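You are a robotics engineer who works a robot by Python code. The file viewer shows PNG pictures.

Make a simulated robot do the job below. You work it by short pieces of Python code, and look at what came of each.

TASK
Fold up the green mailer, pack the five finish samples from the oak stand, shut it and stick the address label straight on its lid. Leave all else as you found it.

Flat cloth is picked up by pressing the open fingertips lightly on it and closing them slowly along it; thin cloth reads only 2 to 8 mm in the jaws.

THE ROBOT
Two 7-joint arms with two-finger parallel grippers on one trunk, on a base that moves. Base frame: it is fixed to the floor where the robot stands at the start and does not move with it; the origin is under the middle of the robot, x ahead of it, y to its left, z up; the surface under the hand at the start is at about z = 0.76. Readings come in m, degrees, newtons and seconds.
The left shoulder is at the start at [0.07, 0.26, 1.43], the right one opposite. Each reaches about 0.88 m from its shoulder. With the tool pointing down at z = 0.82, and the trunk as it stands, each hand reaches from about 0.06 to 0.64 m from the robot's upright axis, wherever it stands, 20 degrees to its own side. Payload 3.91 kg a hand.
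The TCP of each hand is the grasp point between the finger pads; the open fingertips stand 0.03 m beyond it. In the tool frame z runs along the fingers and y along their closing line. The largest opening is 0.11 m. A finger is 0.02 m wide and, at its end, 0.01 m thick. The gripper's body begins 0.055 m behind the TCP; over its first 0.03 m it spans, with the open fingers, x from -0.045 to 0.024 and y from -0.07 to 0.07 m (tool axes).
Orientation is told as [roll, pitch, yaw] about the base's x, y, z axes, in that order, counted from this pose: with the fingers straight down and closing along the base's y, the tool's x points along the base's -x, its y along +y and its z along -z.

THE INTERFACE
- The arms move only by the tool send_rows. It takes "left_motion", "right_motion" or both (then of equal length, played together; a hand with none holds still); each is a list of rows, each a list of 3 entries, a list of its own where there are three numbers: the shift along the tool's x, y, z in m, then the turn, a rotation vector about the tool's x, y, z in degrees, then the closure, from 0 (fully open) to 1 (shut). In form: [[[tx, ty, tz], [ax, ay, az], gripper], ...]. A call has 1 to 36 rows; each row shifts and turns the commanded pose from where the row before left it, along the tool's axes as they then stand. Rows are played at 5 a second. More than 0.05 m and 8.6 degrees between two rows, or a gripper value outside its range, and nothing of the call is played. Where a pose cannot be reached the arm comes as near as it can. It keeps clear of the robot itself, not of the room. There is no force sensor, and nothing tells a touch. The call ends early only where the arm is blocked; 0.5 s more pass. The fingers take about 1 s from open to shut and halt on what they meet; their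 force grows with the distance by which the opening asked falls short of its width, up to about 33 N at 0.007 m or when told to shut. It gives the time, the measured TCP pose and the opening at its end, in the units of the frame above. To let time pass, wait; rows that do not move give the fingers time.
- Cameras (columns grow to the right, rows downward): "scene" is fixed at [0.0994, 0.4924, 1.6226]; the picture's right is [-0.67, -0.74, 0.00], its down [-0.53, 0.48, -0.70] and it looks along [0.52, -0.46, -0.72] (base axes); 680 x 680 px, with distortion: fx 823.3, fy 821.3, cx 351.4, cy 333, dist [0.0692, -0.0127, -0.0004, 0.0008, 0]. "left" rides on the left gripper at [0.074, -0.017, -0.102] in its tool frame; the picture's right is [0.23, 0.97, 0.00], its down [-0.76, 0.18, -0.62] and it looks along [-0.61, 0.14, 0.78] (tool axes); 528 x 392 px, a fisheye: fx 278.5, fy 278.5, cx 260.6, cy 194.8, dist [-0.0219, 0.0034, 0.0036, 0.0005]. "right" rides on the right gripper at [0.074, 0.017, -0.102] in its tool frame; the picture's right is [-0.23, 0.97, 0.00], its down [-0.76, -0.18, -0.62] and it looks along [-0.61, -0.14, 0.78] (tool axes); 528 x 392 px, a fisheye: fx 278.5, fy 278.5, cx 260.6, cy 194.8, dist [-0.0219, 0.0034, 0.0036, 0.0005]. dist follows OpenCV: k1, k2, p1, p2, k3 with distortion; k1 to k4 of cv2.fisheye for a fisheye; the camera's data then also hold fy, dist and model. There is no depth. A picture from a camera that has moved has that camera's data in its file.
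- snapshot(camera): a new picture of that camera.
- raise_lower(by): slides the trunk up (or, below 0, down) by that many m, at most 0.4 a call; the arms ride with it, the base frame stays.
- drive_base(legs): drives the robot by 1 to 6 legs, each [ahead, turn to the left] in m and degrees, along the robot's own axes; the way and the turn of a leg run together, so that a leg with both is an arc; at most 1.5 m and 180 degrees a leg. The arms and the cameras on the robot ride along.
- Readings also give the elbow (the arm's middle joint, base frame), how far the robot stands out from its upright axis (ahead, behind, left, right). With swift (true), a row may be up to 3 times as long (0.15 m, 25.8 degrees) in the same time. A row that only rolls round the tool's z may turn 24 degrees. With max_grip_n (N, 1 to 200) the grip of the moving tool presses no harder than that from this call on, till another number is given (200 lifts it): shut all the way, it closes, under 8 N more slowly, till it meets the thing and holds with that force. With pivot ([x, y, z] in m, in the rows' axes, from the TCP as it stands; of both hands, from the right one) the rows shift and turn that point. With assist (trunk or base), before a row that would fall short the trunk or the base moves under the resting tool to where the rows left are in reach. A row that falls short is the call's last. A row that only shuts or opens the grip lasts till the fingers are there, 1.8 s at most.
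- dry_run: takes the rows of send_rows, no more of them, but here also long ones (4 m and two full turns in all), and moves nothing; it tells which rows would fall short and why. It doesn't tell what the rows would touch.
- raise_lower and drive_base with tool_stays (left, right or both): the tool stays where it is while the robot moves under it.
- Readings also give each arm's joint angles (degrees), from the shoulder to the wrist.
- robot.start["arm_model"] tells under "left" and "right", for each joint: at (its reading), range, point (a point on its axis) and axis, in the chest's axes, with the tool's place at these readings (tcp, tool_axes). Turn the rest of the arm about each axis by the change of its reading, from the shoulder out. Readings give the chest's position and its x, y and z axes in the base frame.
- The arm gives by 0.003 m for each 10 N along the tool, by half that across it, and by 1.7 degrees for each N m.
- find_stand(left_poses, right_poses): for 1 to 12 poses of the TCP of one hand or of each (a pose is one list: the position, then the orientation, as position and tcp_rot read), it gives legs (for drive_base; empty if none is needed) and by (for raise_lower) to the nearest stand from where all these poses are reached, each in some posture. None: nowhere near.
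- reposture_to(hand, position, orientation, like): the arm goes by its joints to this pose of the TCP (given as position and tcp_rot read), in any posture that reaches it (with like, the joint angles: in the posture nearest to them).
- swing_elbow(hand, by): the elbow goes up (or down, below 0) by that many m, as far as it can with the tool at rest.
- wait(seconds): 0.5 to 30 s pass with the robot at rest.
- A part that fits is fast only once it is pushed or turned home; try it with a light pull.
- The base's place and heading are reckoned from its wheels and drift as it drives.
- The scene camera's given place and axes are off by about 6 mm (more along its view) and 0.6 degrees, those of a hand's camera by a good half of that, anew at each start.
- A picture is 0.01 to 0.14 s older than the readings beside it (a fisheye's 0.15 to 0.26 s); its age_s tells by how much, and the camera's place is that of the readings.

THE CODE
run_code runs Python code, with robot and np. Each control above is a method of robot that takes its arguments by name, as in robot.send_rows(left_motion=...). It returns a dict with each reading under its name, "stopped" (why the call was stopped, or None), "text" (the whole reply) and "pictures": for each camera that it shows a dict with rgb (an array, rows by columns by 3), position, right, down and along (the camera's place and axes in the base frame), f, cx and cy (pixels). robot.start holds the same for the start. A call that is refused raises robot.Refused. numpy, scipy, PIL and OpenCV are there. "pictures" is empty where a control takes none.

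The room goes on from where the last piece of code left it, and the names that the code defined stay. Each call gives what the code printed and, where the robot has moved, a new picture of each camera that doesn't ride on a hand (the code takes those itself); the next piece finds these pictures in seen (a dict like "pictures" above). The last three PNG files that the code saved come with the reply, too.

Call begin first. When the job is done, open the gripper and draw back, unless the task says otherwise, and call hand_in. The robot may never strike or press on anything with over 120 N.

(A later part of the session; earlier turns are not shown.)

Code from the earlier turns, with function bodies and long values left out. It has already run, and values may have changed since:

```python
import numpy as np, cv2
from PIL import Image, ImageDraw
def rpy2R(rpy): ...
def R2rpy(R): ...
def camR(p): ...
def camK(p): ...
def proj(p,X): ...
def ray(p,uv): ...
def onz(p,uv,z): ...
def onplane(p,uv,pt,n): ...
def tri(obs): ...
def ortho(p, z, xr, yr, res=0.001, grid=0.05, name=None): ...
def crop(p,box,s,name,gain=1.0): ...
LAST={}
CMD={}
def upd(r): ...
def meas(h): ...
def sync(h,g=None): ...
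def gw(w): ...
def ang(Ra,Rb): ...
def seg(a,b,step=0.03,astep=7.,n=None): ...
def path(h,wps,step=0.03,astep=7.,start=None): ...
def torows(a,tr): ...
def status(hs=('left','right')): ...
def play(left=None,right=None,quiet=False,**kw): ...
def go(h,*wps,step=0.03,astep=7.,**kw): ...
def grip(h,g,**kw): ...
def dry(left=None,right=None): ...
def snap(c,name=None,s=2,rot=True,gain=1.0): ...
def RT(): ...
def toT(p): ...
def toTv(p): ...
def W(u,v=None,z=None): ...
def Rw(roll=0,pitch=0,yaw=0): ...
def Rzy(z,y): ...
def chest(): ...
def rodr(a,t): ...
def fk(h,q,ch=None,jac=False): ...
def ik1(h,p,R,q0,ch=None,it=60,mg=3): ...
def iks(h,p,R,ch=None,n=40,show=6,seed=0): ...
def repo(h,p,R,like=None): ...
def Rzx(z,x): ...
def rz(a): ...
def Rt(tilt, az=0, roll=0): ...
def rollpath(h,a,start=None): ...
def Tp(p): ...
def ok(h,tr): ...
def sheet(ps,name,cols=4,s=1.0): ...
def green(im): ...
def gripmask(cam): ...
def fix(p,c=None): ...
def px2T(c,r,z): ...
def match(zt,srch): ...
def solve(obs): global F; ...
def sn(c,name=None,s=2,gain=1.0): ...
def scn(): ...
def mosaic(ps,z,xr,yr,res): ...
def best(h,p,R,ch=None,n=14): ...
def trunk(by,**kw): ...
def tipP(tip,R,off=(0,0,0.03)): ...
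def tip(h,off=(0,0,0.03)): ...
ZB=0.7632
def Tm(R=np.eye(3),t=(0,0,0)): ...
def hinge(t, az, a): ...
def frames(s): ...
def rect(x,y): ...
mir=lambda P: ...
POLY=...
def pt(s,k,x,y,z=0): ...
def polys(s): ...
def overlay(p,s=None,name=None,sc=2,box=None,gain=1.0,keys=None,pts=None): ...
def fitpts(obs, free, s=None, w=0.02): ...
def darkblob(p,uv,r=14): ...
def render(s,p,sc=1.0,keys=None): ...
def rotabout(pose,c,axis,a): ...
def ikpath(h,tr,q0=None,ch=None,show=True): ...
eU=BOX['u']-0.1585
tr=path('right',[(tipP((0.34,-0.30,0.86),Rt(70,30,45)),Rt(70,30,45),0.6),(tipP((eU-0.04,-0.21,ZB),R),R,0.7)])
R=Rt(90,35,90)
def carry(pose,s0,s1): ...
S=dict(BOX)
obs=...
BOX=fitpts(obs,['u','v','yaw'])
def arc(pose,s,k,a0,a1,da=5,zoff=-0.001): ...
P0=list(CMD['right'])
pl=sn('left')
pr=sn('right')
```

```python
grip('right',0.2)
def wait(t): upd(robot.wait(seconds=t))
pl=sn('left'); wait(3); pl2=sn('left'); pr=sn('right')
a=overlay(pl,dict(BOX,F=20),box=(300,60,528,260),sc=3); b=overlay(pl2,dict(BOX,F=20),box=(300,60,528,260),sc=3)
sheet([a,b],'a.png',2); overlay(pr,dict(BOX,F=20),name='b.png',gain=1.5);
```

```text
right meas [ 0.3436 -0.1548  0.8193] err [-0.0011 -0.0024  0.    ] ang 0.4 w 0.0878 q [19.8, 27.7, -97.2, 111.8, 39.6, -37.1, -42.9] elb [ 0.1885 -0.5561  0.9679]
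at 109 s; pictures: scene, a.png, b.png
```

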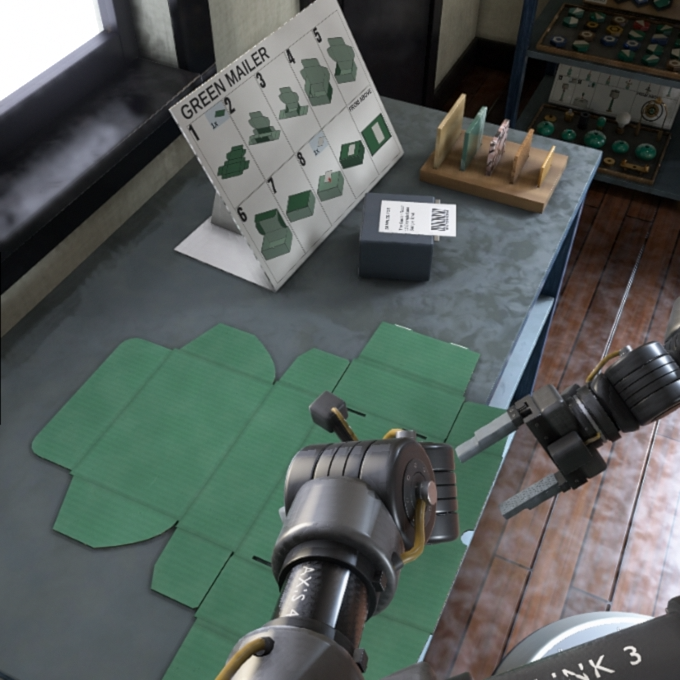

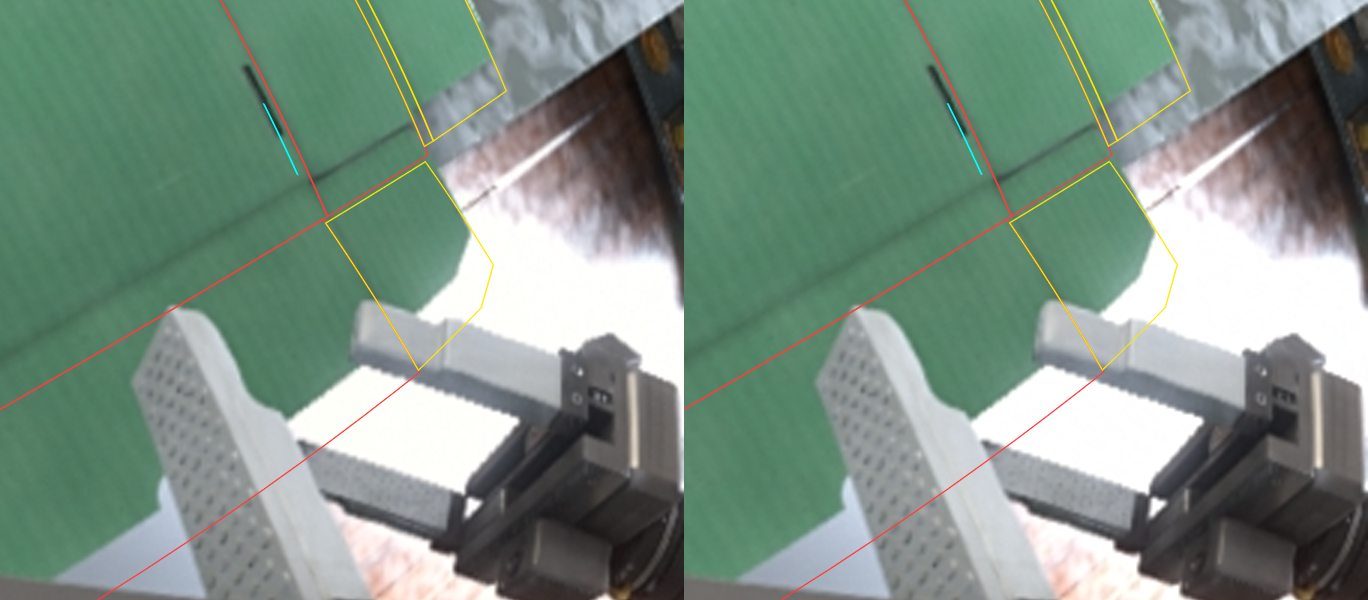

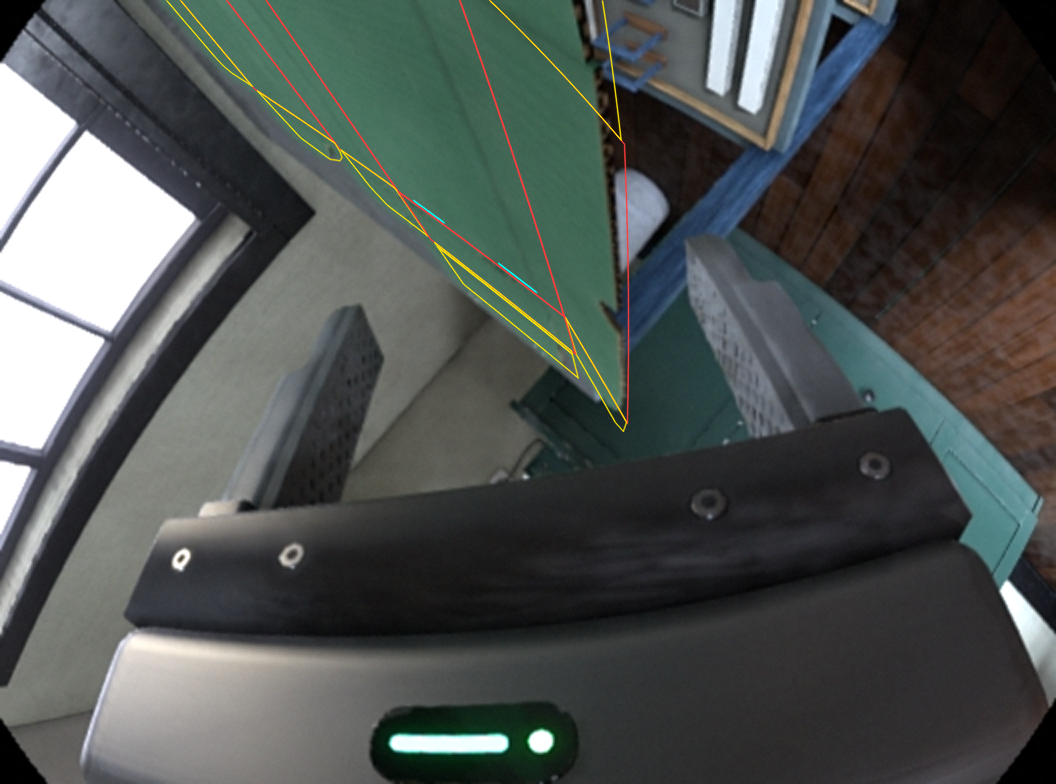

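```python
pl=pl2
def slots(p,s=None,which=None,r=16):
    s=s or BOX; out=[]
    for a in (-0.043,0.043):
        for b in (-0.119,0.119):
            if which and ('F' if a<0 else 'B')+('L' if b>0 else 'R') not in which: continue
            uv=proj(p,pt(s,'base',a,b))[0]
            for _ in range(3):
                if uv is not None: uv=darkblob(p,uv,r)
            if uv is not None: out.append((p,'base',a,b,uv))
    return out
BOX.update(u=0.506,F=20)
obs=slots(pl)+[(pl,'FR',0.076,-0.060,(300+(1154-684)/3,60+232/3)),(pl,'FR',0.053,-0.072,(300+(1138-684)/3,60+277/3)),(pr,'F',0.077,0.122,(304,66))]
BOX=fitpts(obs,['u','v','yaw','F'])
overlay(pl,name='a.png');overlay(pr,name='b.png');
```

```text
{'u': 0.5075, 'v': -0.0776, 'yaw': -1.5691, 'F': 15.6471} res [-0.5  5.9 -3.8  1.4  0.5  3.8 -2.  -0.6  1.1  6.6  1.7  5.9 -3.3 -5.3]
at 109 s; pictures: a.png, b.png
```

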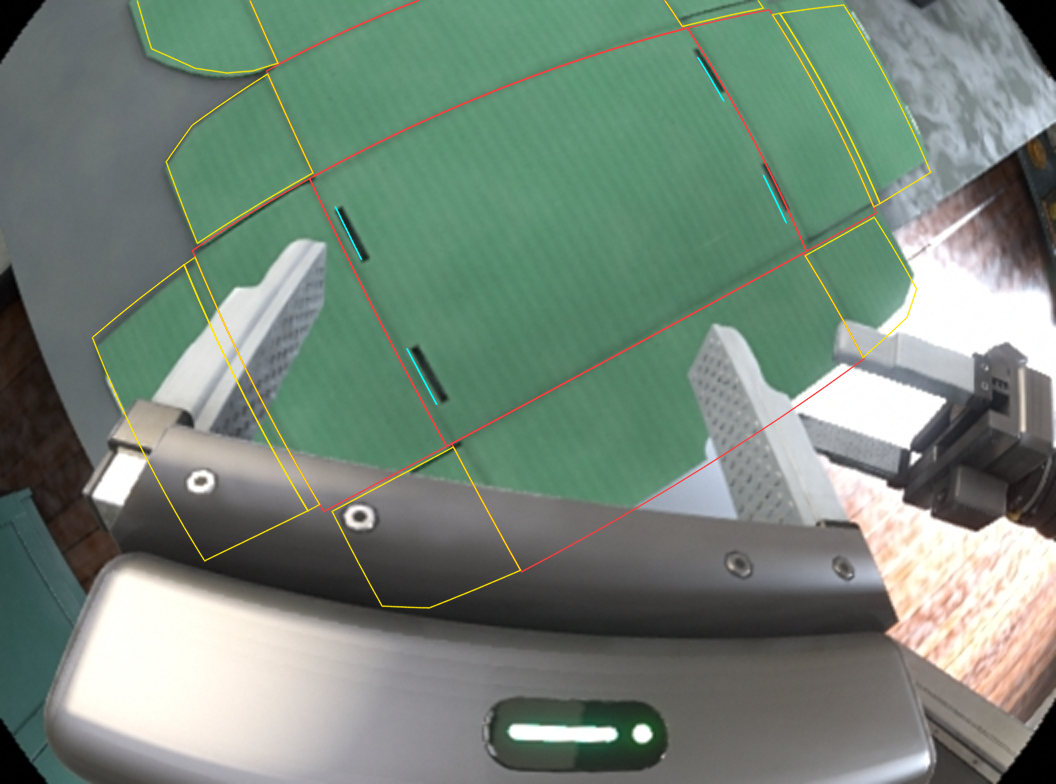

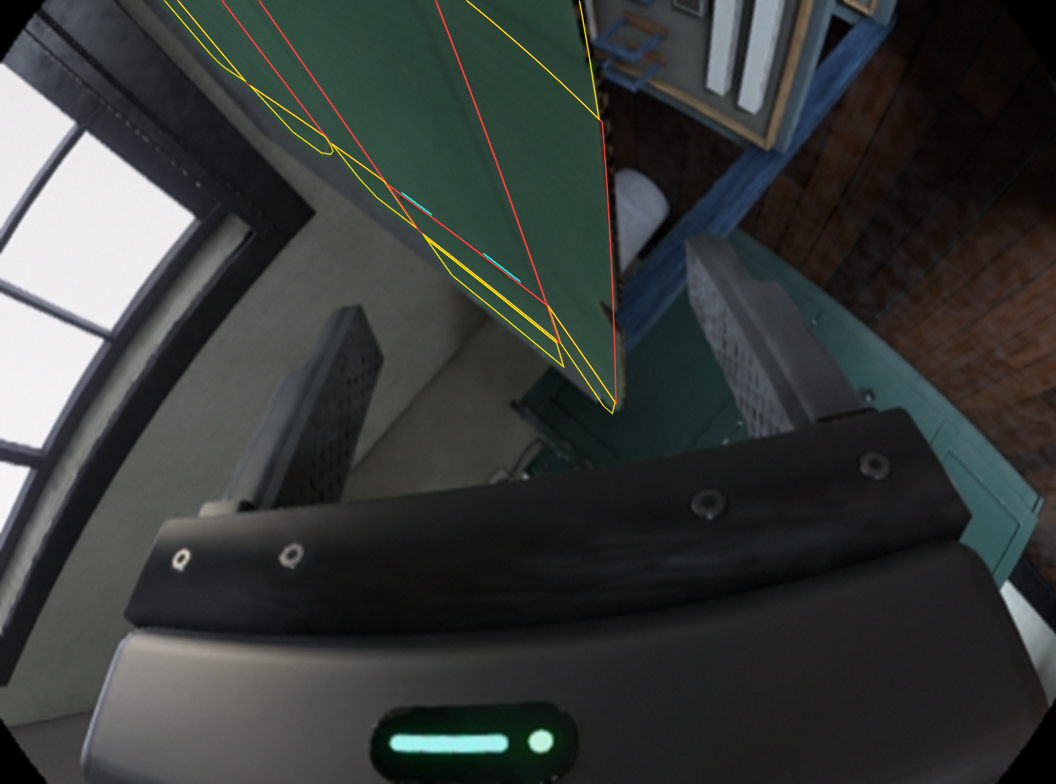

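```python
obs=slots(pl)+[(pl,'FR',0.076,-0.060,(300+(1154-684)/3,60+232/3)),(pl,'FR',0.053,-0.072,(300+(1138-684)/3,60+277/3))]
BOX=fitpts(obs,['u','v','yaw','F'])
lib7=r'''
def boxpts(lo,hi,d=0.006):
    g=[np.linspace(lo[i],hi[i],max(2,int(np.ceil((hi[i]-lo[i])/d))+1)) for i in range(3)]
    P=np.stack(np.meshgrid(*g,indexing='ij'),-1).reshape(-1,3)
    return P[((P==np.array(lo))|(P==np.array(hi))).any(1)]
def cylpts(a,b,r,d=0.012):
    a=np.array(a,float); b=np.array(b,float); z=b-a; L=np.linalg.norm(z); z/=L; x=np.cross(z,[0.3,0.5,0.81]); x/=np.linalg.norm(x); y=np.cross(z,x); out=[]
    for t in np.linspace(0,L,max(2,int(L/d)+1)):
        for rr in ([r,r*0.6,r*0.2] if t in (0,L) else [r]):
            th=np.linspace(0,2*np.pi,max(6,int(2*np.pi*rr/d)),endpoint=False); out.append(a+z*t+rr*(np.outer(np.cos(th),x)+np.outer(np.sin(th),y)))
    return np.concatenate(out)
_HC={}
def handparts(h,g):
    key=(h,round(g,2))
    if key in _HC: return _HC[key]
    w=0.055*(1-g); sg=-1 if h=='left' else 1; D={}
    D['f+']=np.r_[boxpts((-0.01,w,0.0),(0.01,w+0.01,0.03),0.003),boxpts((-0.01,w,-0.055),(0.01,w+0.015,0.0),0.004)]
    D['f-']=D['f+']*[1,-1,1]
    D['body']=np.r_[boxpts((-0.045,-0.06,-0.085),(0.024,0.06,-0.055)),boxpts((-0.02,-w-0.018,-0.075),(0.02,w+0.018,-0.052)),boxpts((-0.035,-0.055,-0.115),(0.028,0.055,-0.085))]
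    D['cam']=np.r_[boxpts((0.06,sg*0.017-0.017,-0.125),(0.097,sg*0.017+0.017,-0.09)),cylpts((0.03,0,-0.14),(0.08,sg*0.017,-0.12),0.01)]
    D['neck']=cylpts((0,0,-0.115),(0,0,-0.16),0.04)
    _HC[key]=D; return D
def armparts(h,pose,q=None,ch=None):
    p,R,g=pose; D={k:toT(v@R.T+p) for k,v in handparts(h,g).items()}
    if q is not None:
        P,Rt_,pts,axs=fk(h,q,ch,True); pts=pts+(p-P)
        D['w6']=toT(cylpts(pts[5]-axs[5]*0.055,pts[5]+axs[5]*0.055,0.043))
        D['w5']=toT(cylpts(pts[4]-axs[4]*0.055,pts[4]+axs[4]*0.055,0.045))
        D['fore']=toT(cylpts(pts[3],pts[4],0.048)); D['elb']=toT(cylpts(pts[3]-axs[3]*0.07,pts[3]+axs[3]*0.07,0.058)); D['up']=toT(cylpts(pts[1],pts[3],0.055,0.02))
    return D
def nowparts(h):
    p,R=meas(h); return armparts(h,[p,R,gw(LAST[h+'_gripper_width'])],LAST[h+'_joint angles'])
def drawparts(p,Ds,name=None,sc=2,base=None):
    im=cv2.resize(p['rgb'],None,fx=sc,fy=sc,interpolation=cv2.INTER_CUBIC) if base is None else base
    for D in Ds:
        for k,P in D.items():
            if (((P-p['position'])@p['along'])<0.03).any(): continue
            uv=(proj(p,P)+0.5)*sc-0.5; cv2.polylines(im,[cv2.convexHull(np.clip(uv,-5000,5000).astype(np.int32))],True,(0,255,255),1)
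    if name: Image.fromarray(im).save(name)
    return im
'''
open('lib7.py','w').write(lib7); exec(lib7)
drawparts(scn(),[nowparts('left'),nowparts('right')],'a.png')
im=drawparts(pl,[nowparts('right')],sc=4); Image.fromarray(im[500:1300,1400:]).save('b.png')
```

```text
{'u': 0.5098, 'v': -0.0808, 'yaw': 0.0967, 'F': 10.6015} res [-0.1  0.6  0.5  0.3 -0.7 -0.4  0.1 -0.6 -0.3  0.4  0.3 -0.3]
at 109 s; pictures: a.png, b.png
```

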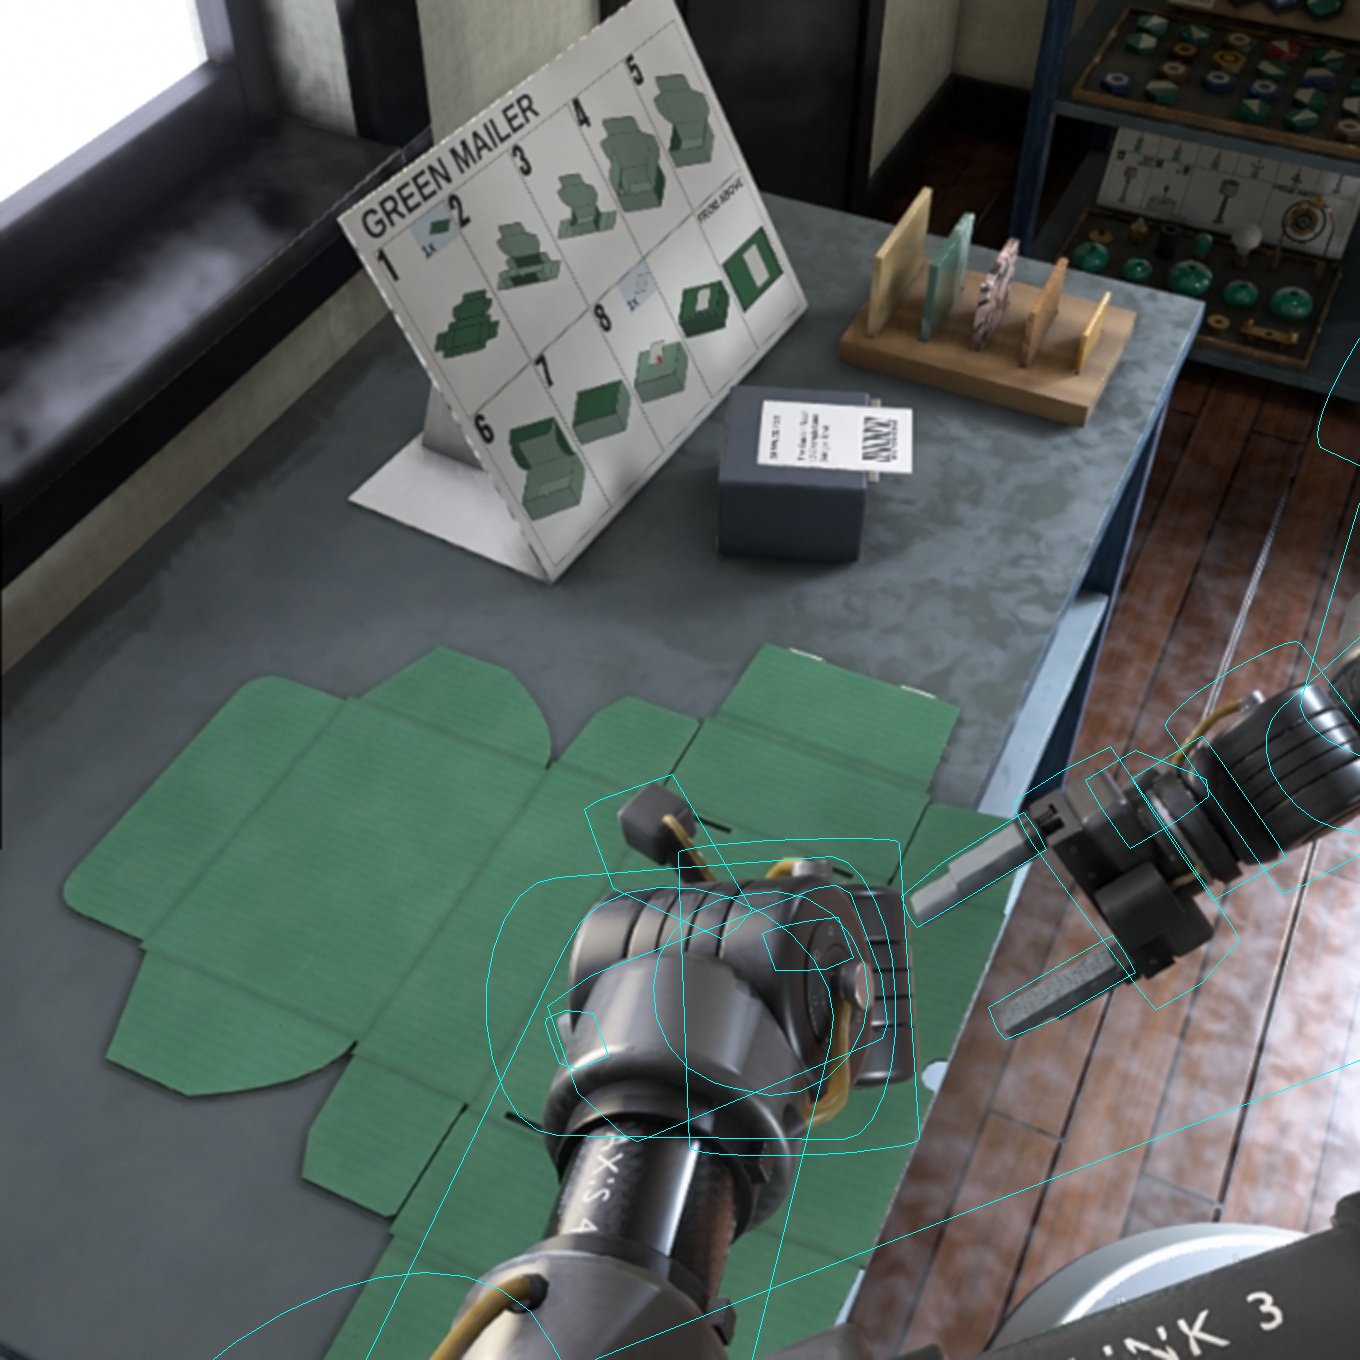

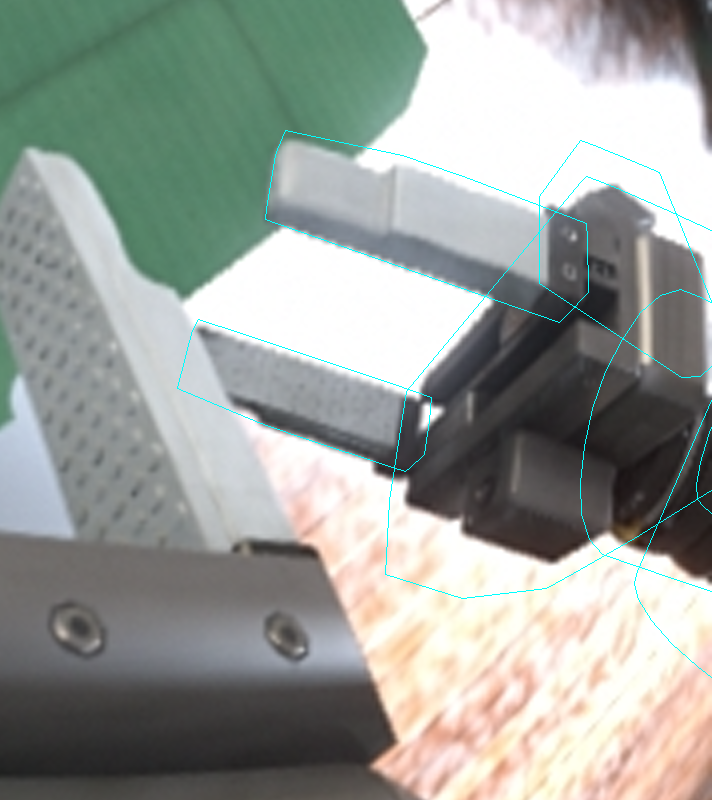

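```python
lib7=lib7.replace("np.r_[boxpts((-0.045,-0.06,-0.085),(0.024,0.06,-0.055)),","np.r_[boxpts((-0.024,-0.056,-0.085),(0.024,0.056,-0.055)),boxpts((-0.045,-0.025,-0.105),(-0.024,0.025,-0.06)),").replace("(-0.035,-0.055,-0.115),(0.028,0.055,-0.085)","(-0.024,-0.056,-0.105),(0.024,0.056,-0.085)").replace("axs[5]*0.055,pts[5]+axs[5]*0.055,0.043","axs[5]*0.05,pts[5]+axs[5]*0.05,0.037").replace("axs[4]*0.055,pts[4]+axs[4]*0.055,0.045","axs[4]*0.05,pts[4]+axs[4]*0.05,0.037").replace("cylpts((0,0,-0.115),(0,0,-0.16),0.04)","cylpts((0,0,-0.105),(0,0,-0.16),0.036)").replace("pts[4],0.048","pts[4],0.043")
lib7+=r'''
from scipy.spatial import cKDTree
from matplotlib.path import Path as _MP
'''
try: exec(lib7)
except Exception as e: print(e); lib7=lib7.replace("from matplotlib.path import Path as _MP",""); exec(lib7)
lib8=r'''
def polydist(P2,poly):
    poly=np.array(poly); a=poly; b=np.roll(poly,-1,0); d=b-a
    t=np.clip(((P2[:,None]-a)*d).sum(-1)/(d*d).sum(-1),0,1); dist=np.linalg.norm(P2[:,None]-(a+t[...,None]*d),axis=-1).min(1)
    cr=d[:,0]*(P2[:,None,1]-a[:,1])-d[:,1]*(P2[:,None,0]-a[:,0]); ins=(cr>=0).all(1)|(cr<=0).all(1)
    return np.where(ins,0,dist)
OBST={}
def boxd(P,c,yaw,half):
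    Q=np.abs((P-c)@rz(yaw))-half; return (np.linalg.norm(np.maximum(Q,0),axis=1)+np.minimum(Q.max(1),0)).min()
OBST['table']=(np.array([0.802,-0.3,0.7405]),0,np.array([0.4,0.72,0.02]))
def clear(D,s,thr=0.012,skip=(),other=None):
    T=frames(s); out=[]
    for n,P in D.items():
        for k in POLY:
            if (n[0],k) in skip or (n,k) in skip: continue
            Q=(P-T[k][:3,3])@T[k][:3,:3]; m=np.abs(Q[:,2]+0.0013)<thr+0.002
            if m.any():
                d=np.hypot(polydist(Q[m,:2],POLY[k]),Q[m,2]+0.0013).min()-0.0013
                if d<thr: out.append((n,k,round(d*1000)))
        for k,o in OBST.items():
            if (n[0],k) in skip or (n,k) in skip: continue
            d=boxd(P,*o)
            if d<thr: out.append((n,k,round(d*1000)))
        if other:
            for k,Q in other.items():
                if np.linalg.norm(P.mean(0)-Q.mean(0))<0.45:
                    d=cKDTree(Q).query(P,distance_upper_bound=0.05)[0].min()
                    if d<thr+0.01: out.append((n,'o_'+k,round(d*1000)))
    return out
def ppose(s,k,x,y,zdir,ydir,g,zoff=-0.0012):
    # fingertips' centre at (x,y) of panel k; tool z and y given in the panel's axes
    T=frames(s)[k]; R=Rzy(T[:3,:3]@np.array(zdir,float),T[:3,:3]@np.array(ydir,float))
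    return [tipP((T@[x,y,zoff,1])[:3],R),R,g]
def sd(a): return np.sin(np.radians(a))
def cd(a): return np.cos(np.radians(a))
def settle(h,n=2,tol=0.0008):
    # trims the commanded pose so that the measured one meets the wanted one
    want=CMD[h][0].copy()
    for _ in range(n):
        e=want-meas(h)[0]
        if np.linalg.norm(e)<tol: break
        play(**{h:[[CMD[h][0]+e,CMD[h][1],CMD[h][2]]]},quiet=True)
    print(h,'left over',np.round(toTv(meas(h)[0]-want)*1000,1))
'''
open('lib7.py','w').write(lib7);open('lib8.py','w').write(lib8); exec(lib8)
print(toT(CMD['right'][1][:,1]), frames(BOX)['F'][:3,:3])
P=ppose(BOX,'F',0.063,0.055,(-cd(35),-sd(35),0),(0,0,-1),0.7)
print(ang(P[1],CMD['right'][1]),clear(armparts('right',P),BOX))
```

```text
No module named 'matplotlib'
[-0.6428  0.0067 -0.766 ] [[-0.9829  0.0017  0.184 ]
 [-0.0017 -1.      0.0003]
 [ 0.184   0.      0.9829]]
29.43161462113839 []
at 109 s; pictures: none, as the robot has not moved
```

```python
P=ppose(BOX,'F',0.075,0.062,(-cd(35),-sd(35),0),(0,0,-1),0.6)
P2=ppose(BOX,'F',0.050,0.045,(-cd(35),-sd(35),0),(0,0,-1),0.75)
print(clear(armparts('right',P2),BOX))
go('right',P,P2,step=0.015); settle('right')
grip('right',1.0)
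S=dict(BOX,u=0.452,v=-0.08,yaw=0.)
tr=path('right',[carry(CMD['right'],BOX,S)],step=0.01)
if ok('right',tr): play(right=tr); BOX=S
pl=sn('left'); BOX=fitpts(slots(pl,which=['BL','BR','FR']),['u','v','yaw']); overlay(pl,name='a.png')
for tilt,az,roll in [(20,-90,90),(20,-90,-90),(30,-90,90),(30,-80,-90),(10,-90,-90)]:
    R=Rt(tilt,az,roll); print(tilt,az,roll,best('left',tipP((0.595,0.0,ZB),R),R))
```

```text
[]
right meas [ 0.3524 -0.1428  0.7742] err [-0.0024  0.0005 -0.0015] ang 0.3 w 0.0271 q [11.0, 18.0, -97.5, 83.7, 56.6, -2.4, -57.5] elb [ 0.1393 -0.4954  0.9386]
right left over [ 0.3 -0.4  1.7]
right meas [ 0.3551 -0.1436  0.7771] err [-0.0018  0.0004 -0.001 ] ang 0.1 w 0.0029 q [12.2, 18.3, -98.9, 84.7, 57.4, -3.8, -57.3] elb [ 0.1472 -0.4953  0.938 ]
right meas [ 0.2988 -0.1425  0.7765] err [-0.0003  0.0005 -0.0016] ang 0.1 w 0.0029 q [6.4, 18.3, -100.4, 86.7, 61.4, -0.8, -62.5] elb [ 0.1106 -0.4944  0.9341]
{'u': 0.4576, 'v': -0.0798, 'yaw': 0.5436} res [ 0.5  1.3 -1.  -1.   0.5 -0.2]
20 -90 90 m23 [  76   18 -124   62  -34   16  144]
20 -90 -90 m35 [  68   20 -103   58  -49    9  -51]
30 -90 90 m17 [ 37  -4  33  45 -67 -85  44]
30 -80 -90 m40 [ 61  27 -92  63 -44   7 -48]
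10 -90 -90 m32 [  72   14 -111   58  -52    5  -43]
at 115 s; pictures: scene, a.png
```

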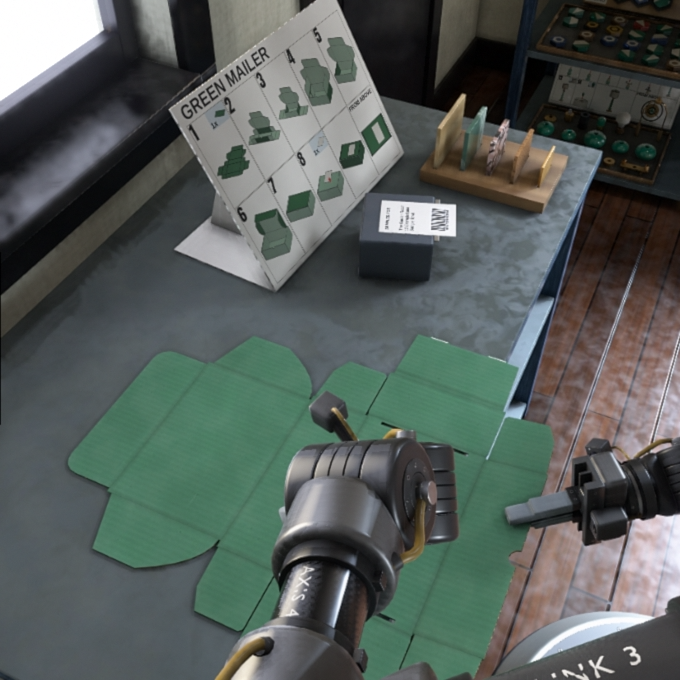

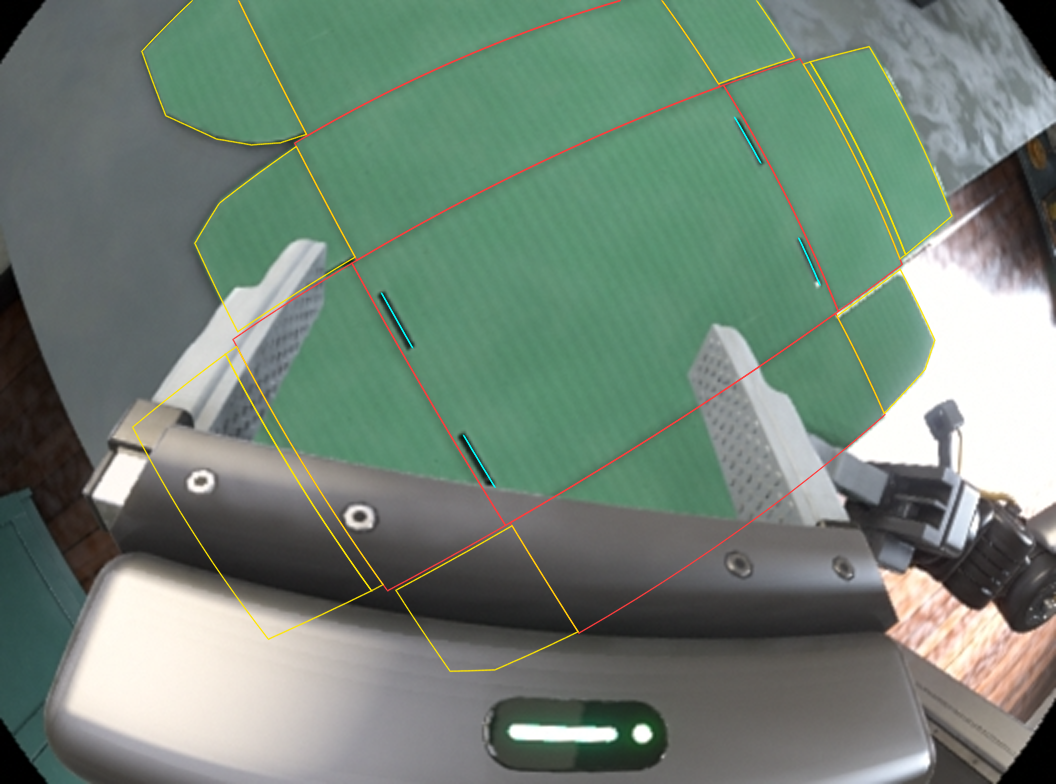

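```python
def tilted(s,th):
    c=pt(s,'base',0.0815,0); t=dict(s); t['pitch']=th; t['B']=s['B']+th
    d=c-pt(t,'base',0.0815,0); t['u']+=d[0];t['v']+=d[1];t['z']+=d[2]; return t
P0=list(CMD['right'])
R=Rt(25,-100,-90); PL=[tipP(pt(BOX,'B',0.062,0.085)+[0,0,0.003],R),R,1.0]
tl=path('left',[(tipP((0.56,0.02,0.86),Rt(30,-70,-45)),Rt(30,-70,-45),1.0),(PL[0]+[0,0,0.03],R),PL])
ql=ikpath('left',tl)[-1][0]; ok('left',tl)
DL=armparts('left',PL,ql)
tr=[carry(P0,BOX,tilted(BOX,th)) for th in range(5,91,5)]
qr=ikpath('right',tr); ok('right',tr)
for th in (50,60,70,80,90):
    i=th//5-1; t=tilted(BOX,th)
    print(th,clear(DL,t,0.02,skip=[('f','B'),('f','table'),('f','lid')]),clear(armparts('right',tr[i],qr[i][0]),t,0.02,skip=[('f','F')],other=DL))
```

```text
0 True [  72.   44. -102.  118.  -39.  -33.  -71.] [0.36 0.35 1.2 ]
1 True [  72.   44. -101.  111.  -39.  -24.  -69.] [0.36 0.35 1.2 ]
2 True [  72.   42. -100.  103.  -40.  -14.  -68.] [0.37 0.34 1.2 ]
3 True [ 72.  40. -99.  94. -41.  -5. -67.] [0.37 0.33 1.2 ]
4 True [ 72.  36. -99.  86. -44.   0. -65.] [0.39 0.31 1.2 ]
5 True [  72.   32. -100.   78.  -47.    5.  -63.] [0.4  0.28 1.19]
6 True [  71.   27. -101.   68.  -50.   11.  -62.] [0.41 0.25 1.18]
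7 True [  71.   21. -103.   55.  -53.   19.  -62.] [0.42 0.21 1.18]
8 True [  70.   19. -104.   51.  -51.   20.  -64.] [0.42 0.2  1.17]
9 True [  68.   18. -105.   48.  -50.   21.  -65.] [0.42 0.19 1.16]
0 True [   8.   21. -100.   96.   60.   -9.  -65.] [ 0.12 -0.51  0.94]
3 True [ 13.  24. -97. 117.  55. -34. -67.] [ 0.15 -0.53  0.95]
6 True [ 26.  25. -94. 129.  41. -61. -46.] [ 0.23 -0.54  0.98]
9 True [  70.   22. -104.  129.  -37.  -55.   64.] [ 0.41 -0.52  1.17]
12 True [  81.   22. -100.  118.  -45.  -26.   77.] [ 0.43 -0.53  1.24]
15 True [ 84.  20. -97.  98. -48.   2.  76.] [ 0.44 -0.51  1.26]
17 True [ 86.  14. -98.  79. -52.  20.  72.] [ 0.45 -0.48  1.27]
50 [('f-', 'DL', 19)] []
60 [('f-', 'DL', 19)] []
70 [('f-', 'DL', 19)] []
80 [('f-', 'DL', 19)] []
90 [('f-', 'DL', 19), ('w6', 'FL', 8), ('w5', 'FL', 17)] []
at 115 s; pictures: scene
```

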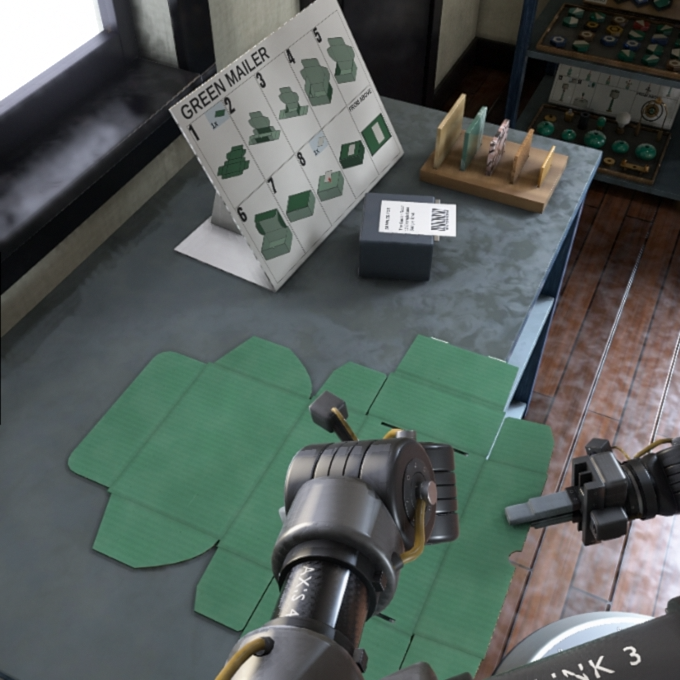

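```python
R=Rt(25,-100,-90); PL=[tipP(pt(BOX,'B',0.056,0.075)+[0,0,0.000],R),R,1.0]
go('left',(tipP((0.56,0.02,0.86),Rt(30,-70,-45)),Rt(30,-70,-45),1.0),(PL[0]+[0,0,0.02],R),quiet=True)
go('left',PL,step=0.005); print(tip('left'))
play(right=tr[:9])
pl=sn('left'); pr=sn('right'); t=tilted(BOX,45)
overlay(pl,t,name='a.png'); overlay(scn(),t,name='b.png',sc=1.5);
```

```text
left meas [0.5959 0.0085 0.7932] err [-0.0007 -0.0004  0.0028] ang 0.3 w 0.0 q [67.9, 18.0, -103.4, 50.9, -50.5, 18.5, -63.8] elb [0.4223 0.1941 1.1535]
[ 0.5937 -0.0038  0.766 ]
right meas [ 0.3764 -0.1415  0.9436] err [-0.0037  0.0007 -0.0003] ang 0.3 w 0.0029 q [59.5, 24.6, -101.9, 130.6, -24.2, -64.7, 41.9] elb [ 0.3784 -0.5443  1.1139]
at 122 s; pictures: scene, a.png, b.png
```

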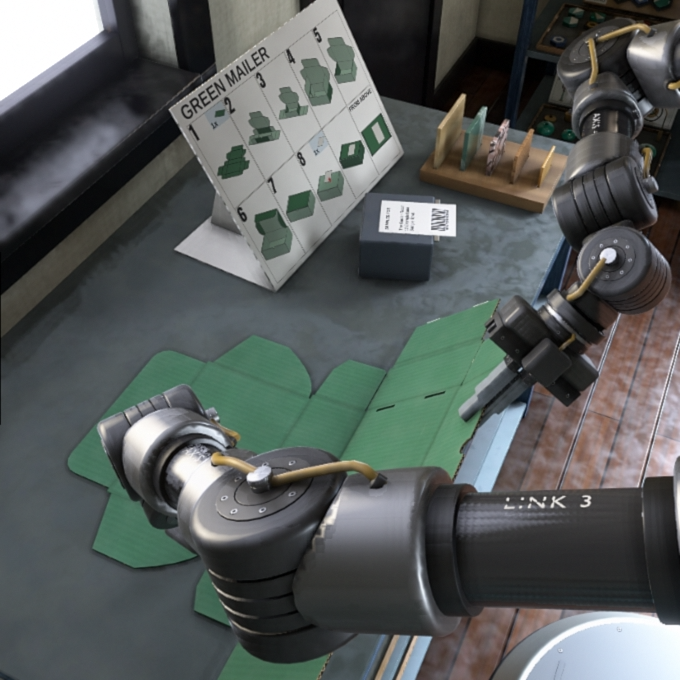

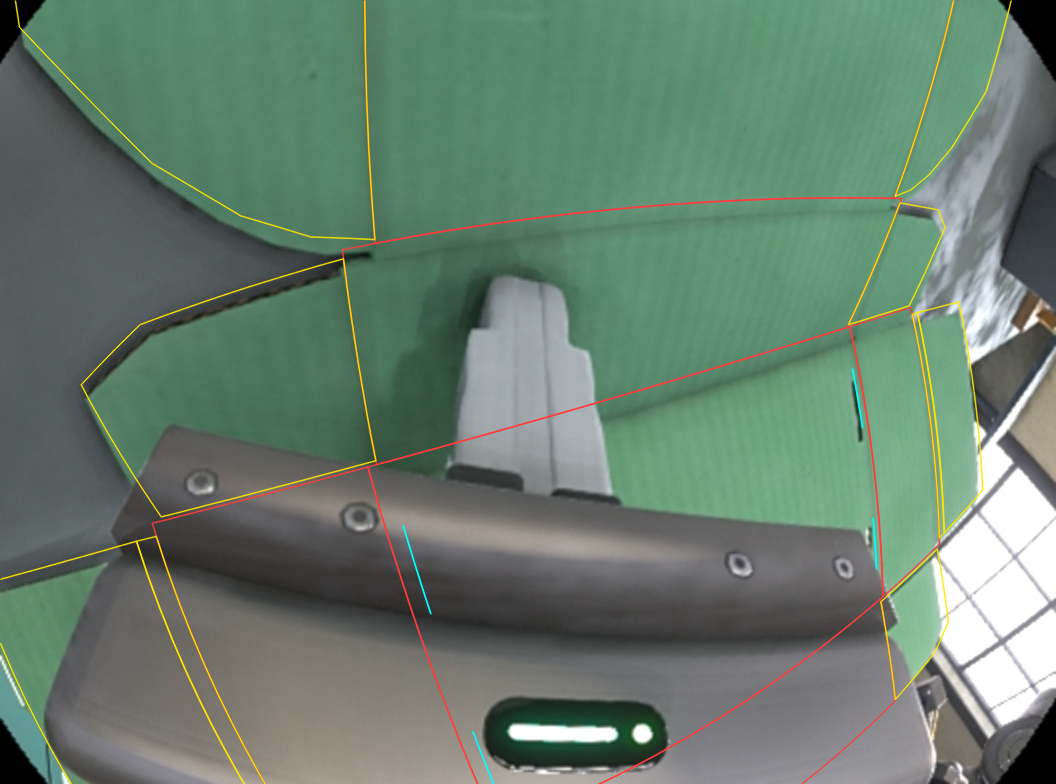

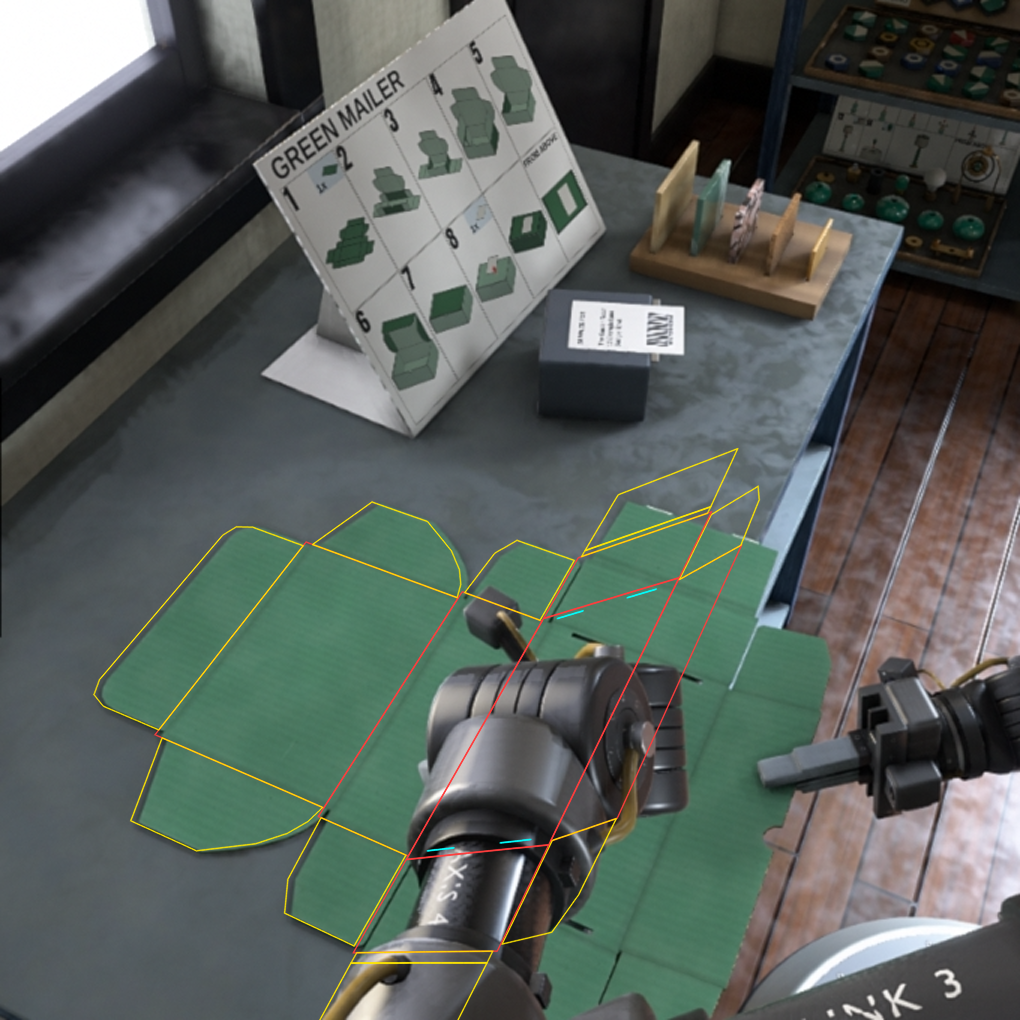

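```python
BOX['u']=0.453; BOX['yaw']=0.3
P45=list(CMD['right']); t45=tilted(BOX,45)
tr=[carry(P45,t45,tilted(BOX,th)) for th in range(50,86,5)]
play(right=tr); wait(1)
pl=sn('left'); t=tilted(BOX,85)
overlay(pl,t,name='a.png'); overlay(sn('scene'),t,name='b.png',sc=1.5);
```

```text
right meas [ 0.5293 -0.1414  1.0012] err [-0.0031  0.      0.0001] ang 0.3 w 0.0029 q [83.2, 18.0, -94.6, 90.3, -52.4, 9.6, 73.6] elb [ 0.4426 -0.4982  1.2523]
at 125 s; pictures: scene, a.png, b.png
```

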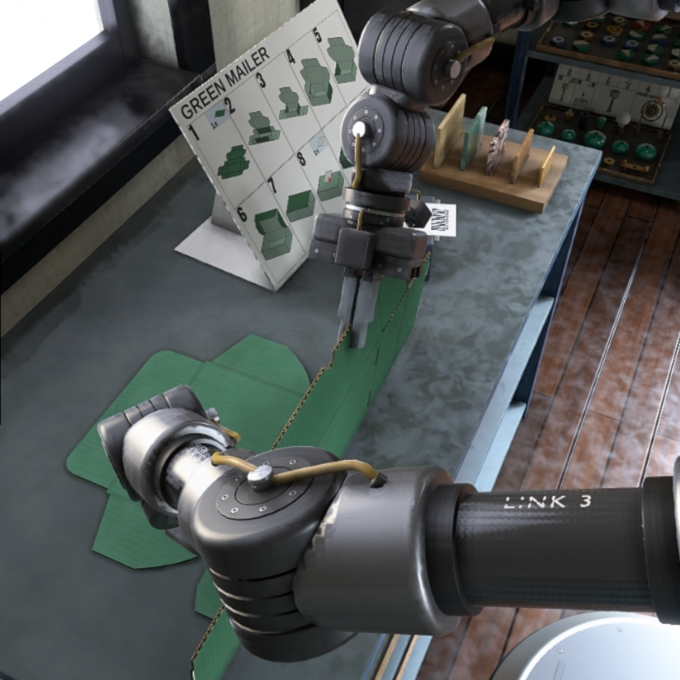

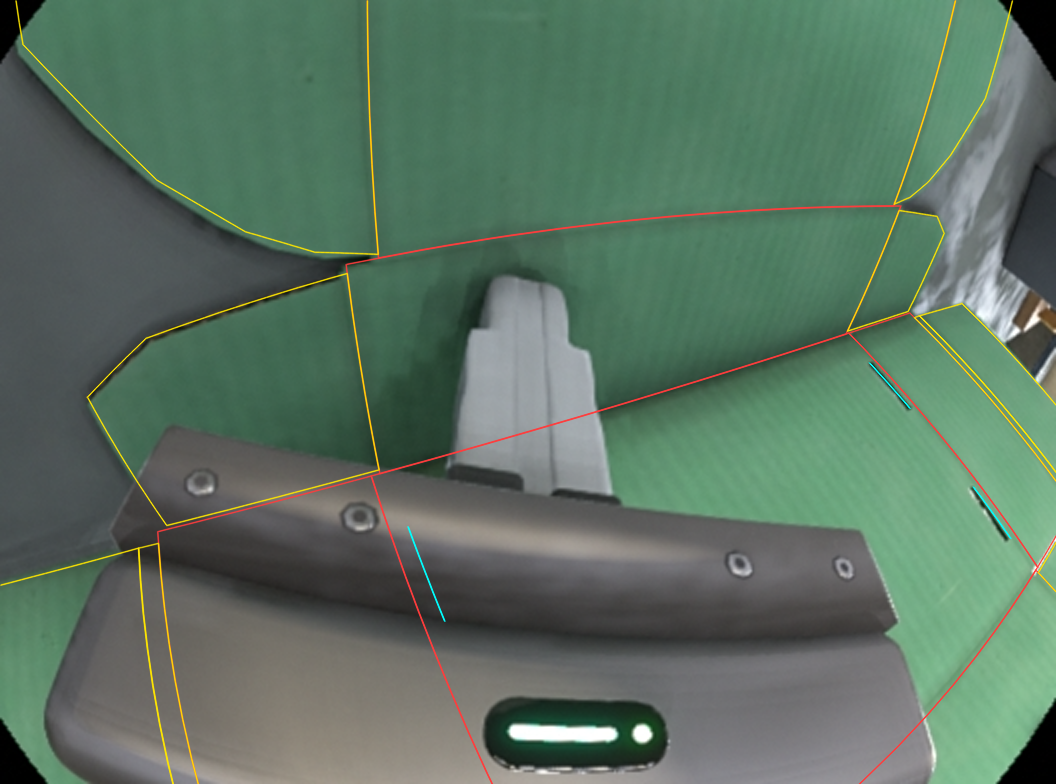

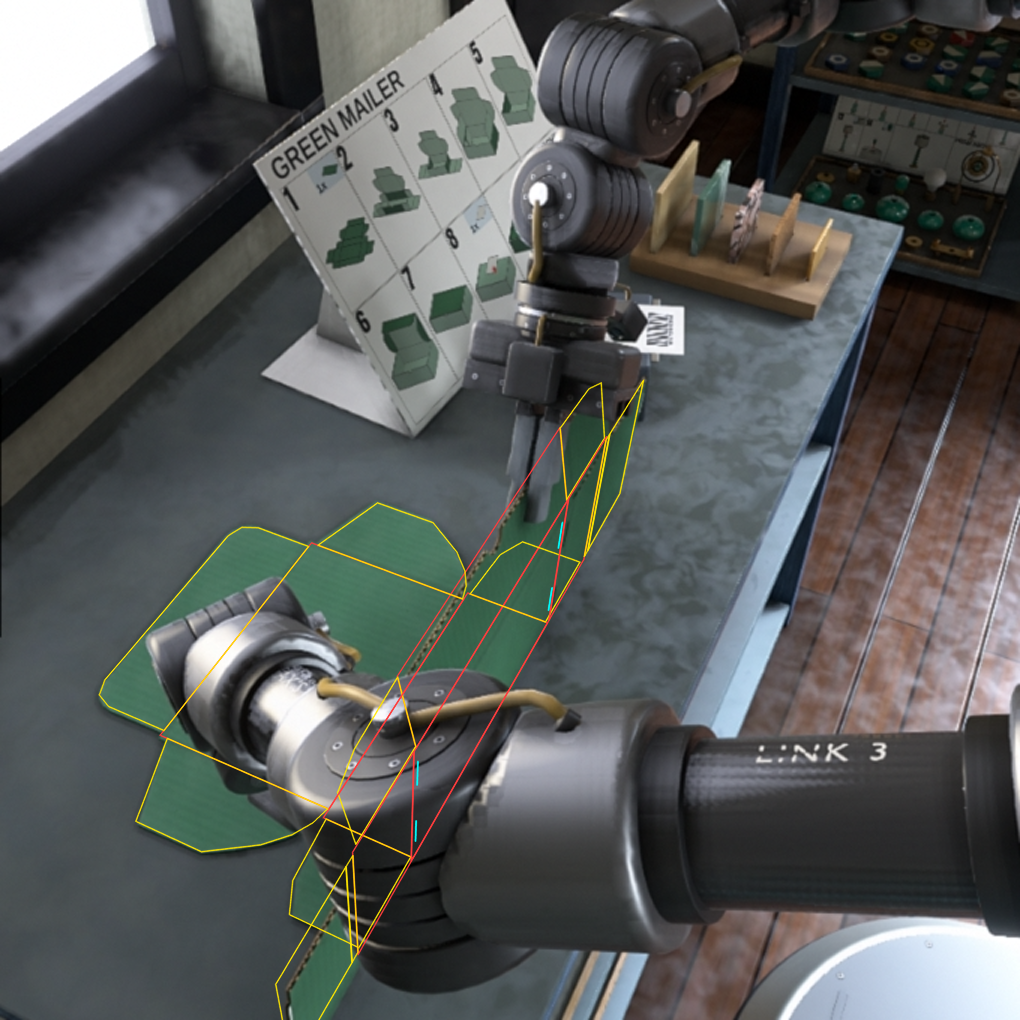

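```python
def basepose(th): return carry(P45,t45,tilted(BOX,th))
play(right=[basepose(th) for th in (80,75,70,65)],quiet=True)
R=CMD['left'][1]
Rv=Rt(70,-85,0)
tl=path('left',[(CMD['left'][0]+W(0,0.01,0.03),R),(tipP((0.61,0.12,0.88),Rt(45,-95,-60)),Rt(45,-95,-60)),(tipP((0.56,0.26,0.93),Rv),Rv,0.0)])
ql=ikpath('left',tl,show=False); t=tilted(BOX,65)
for P,(q,o) in zip(tl,ql):
    c=clear(armparts('left',P,q),t,0.015,skip=[('f','B'),('f','table'),('f','lid')])
    if c or not o: print(o,c)
if ok('left',tl):
    play(left=tl)
    play(right=[basepose(th) for th in range(60,14,-5)])
pl=sn('left'); t=tilted(BOX,15)
overlay(pl,t,name='a.png');
```

```text
left meas [0.5565 0.2899 0.9401] err [-0.001   0.0018 -0.0002] ang 0.5 w 0.1097 q [67.2, 53.8, -108.7, 48.2, -13.6, 80.7, -139.0] elb [0.3041 0.3987 1.1961]
right meas [ 0.3089 -0.1437  0.8414] err [-0.0016 -0.0012 -0.0009] ang 0.3 w 0.0029 q [6.6, 23.9, -92.8, 112.1, 51.8, -24.0, -69.5] elb [ 0.1136 -0.5338  0.9423]
at 133 s; pictures: scene, a.png
```

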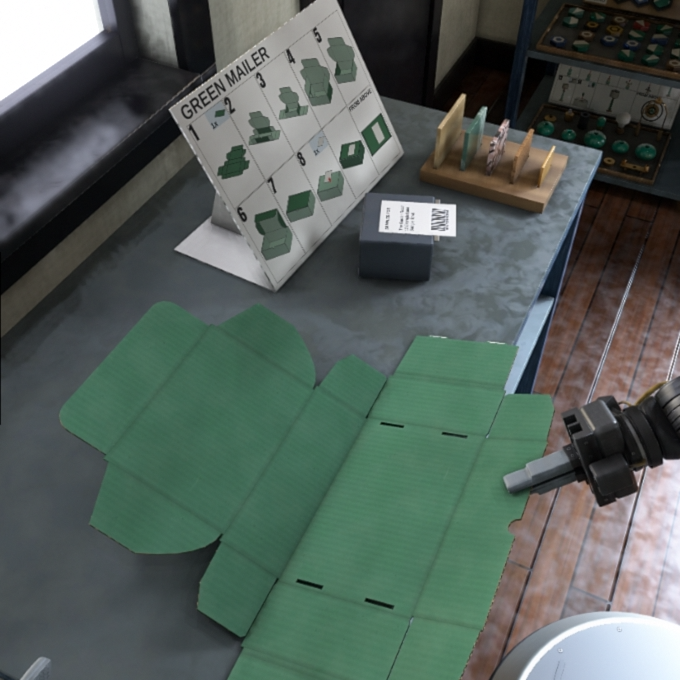

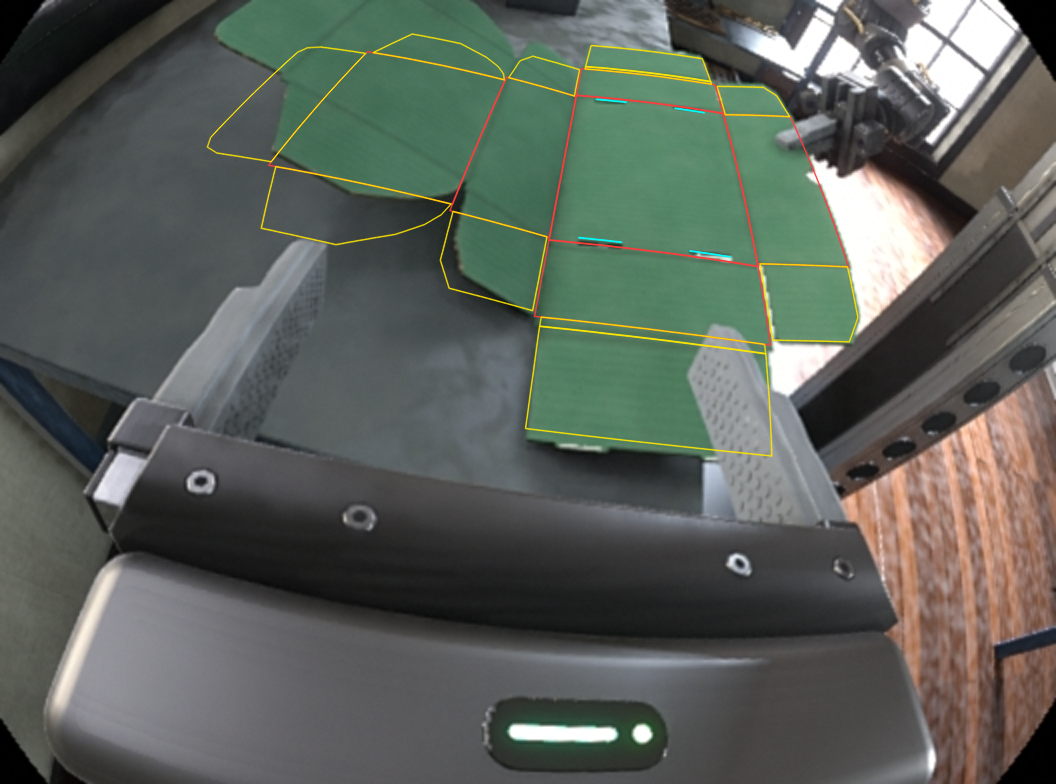

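```python
ps=scn()
t=tilted(BOX,15); t['B']=38
obs=[(ps,'lid',0.158,-0.114,(218,325)),(ps,'lid',0.158,0.114,(105,457)),(ps,'B',0.0785,-0.114,(316,388)),(ps,'B',0.0785,0.114,(221,538)),(pl,'lid',0,0.114,(232,93))]+slots(ps,t)+slots(pl,t,['BL'])
t=fitpts(obs,['u','v','yaw','z','B','lid'],t)
overlay(pl,t,name='a.png'); overlay(ps,t,name='b.png',box=(30,270,600,680));
```

```text
{'u': 0.4518, 'v': -0.0798, 'yaw': 0.3771, 'z': 0.7788, 'B': 33.4397, 'lid': 6.2796} res [-4.6 -0.9  1.5 -1.  -2.7  4.1  1.9 -4.7  0.8  0.6  1.3  2.7 -0.7  0.5  1.1  0.5 -0.4 -1.6  2.   1. ]
at 133 s; pictures: a.png, b.png
```

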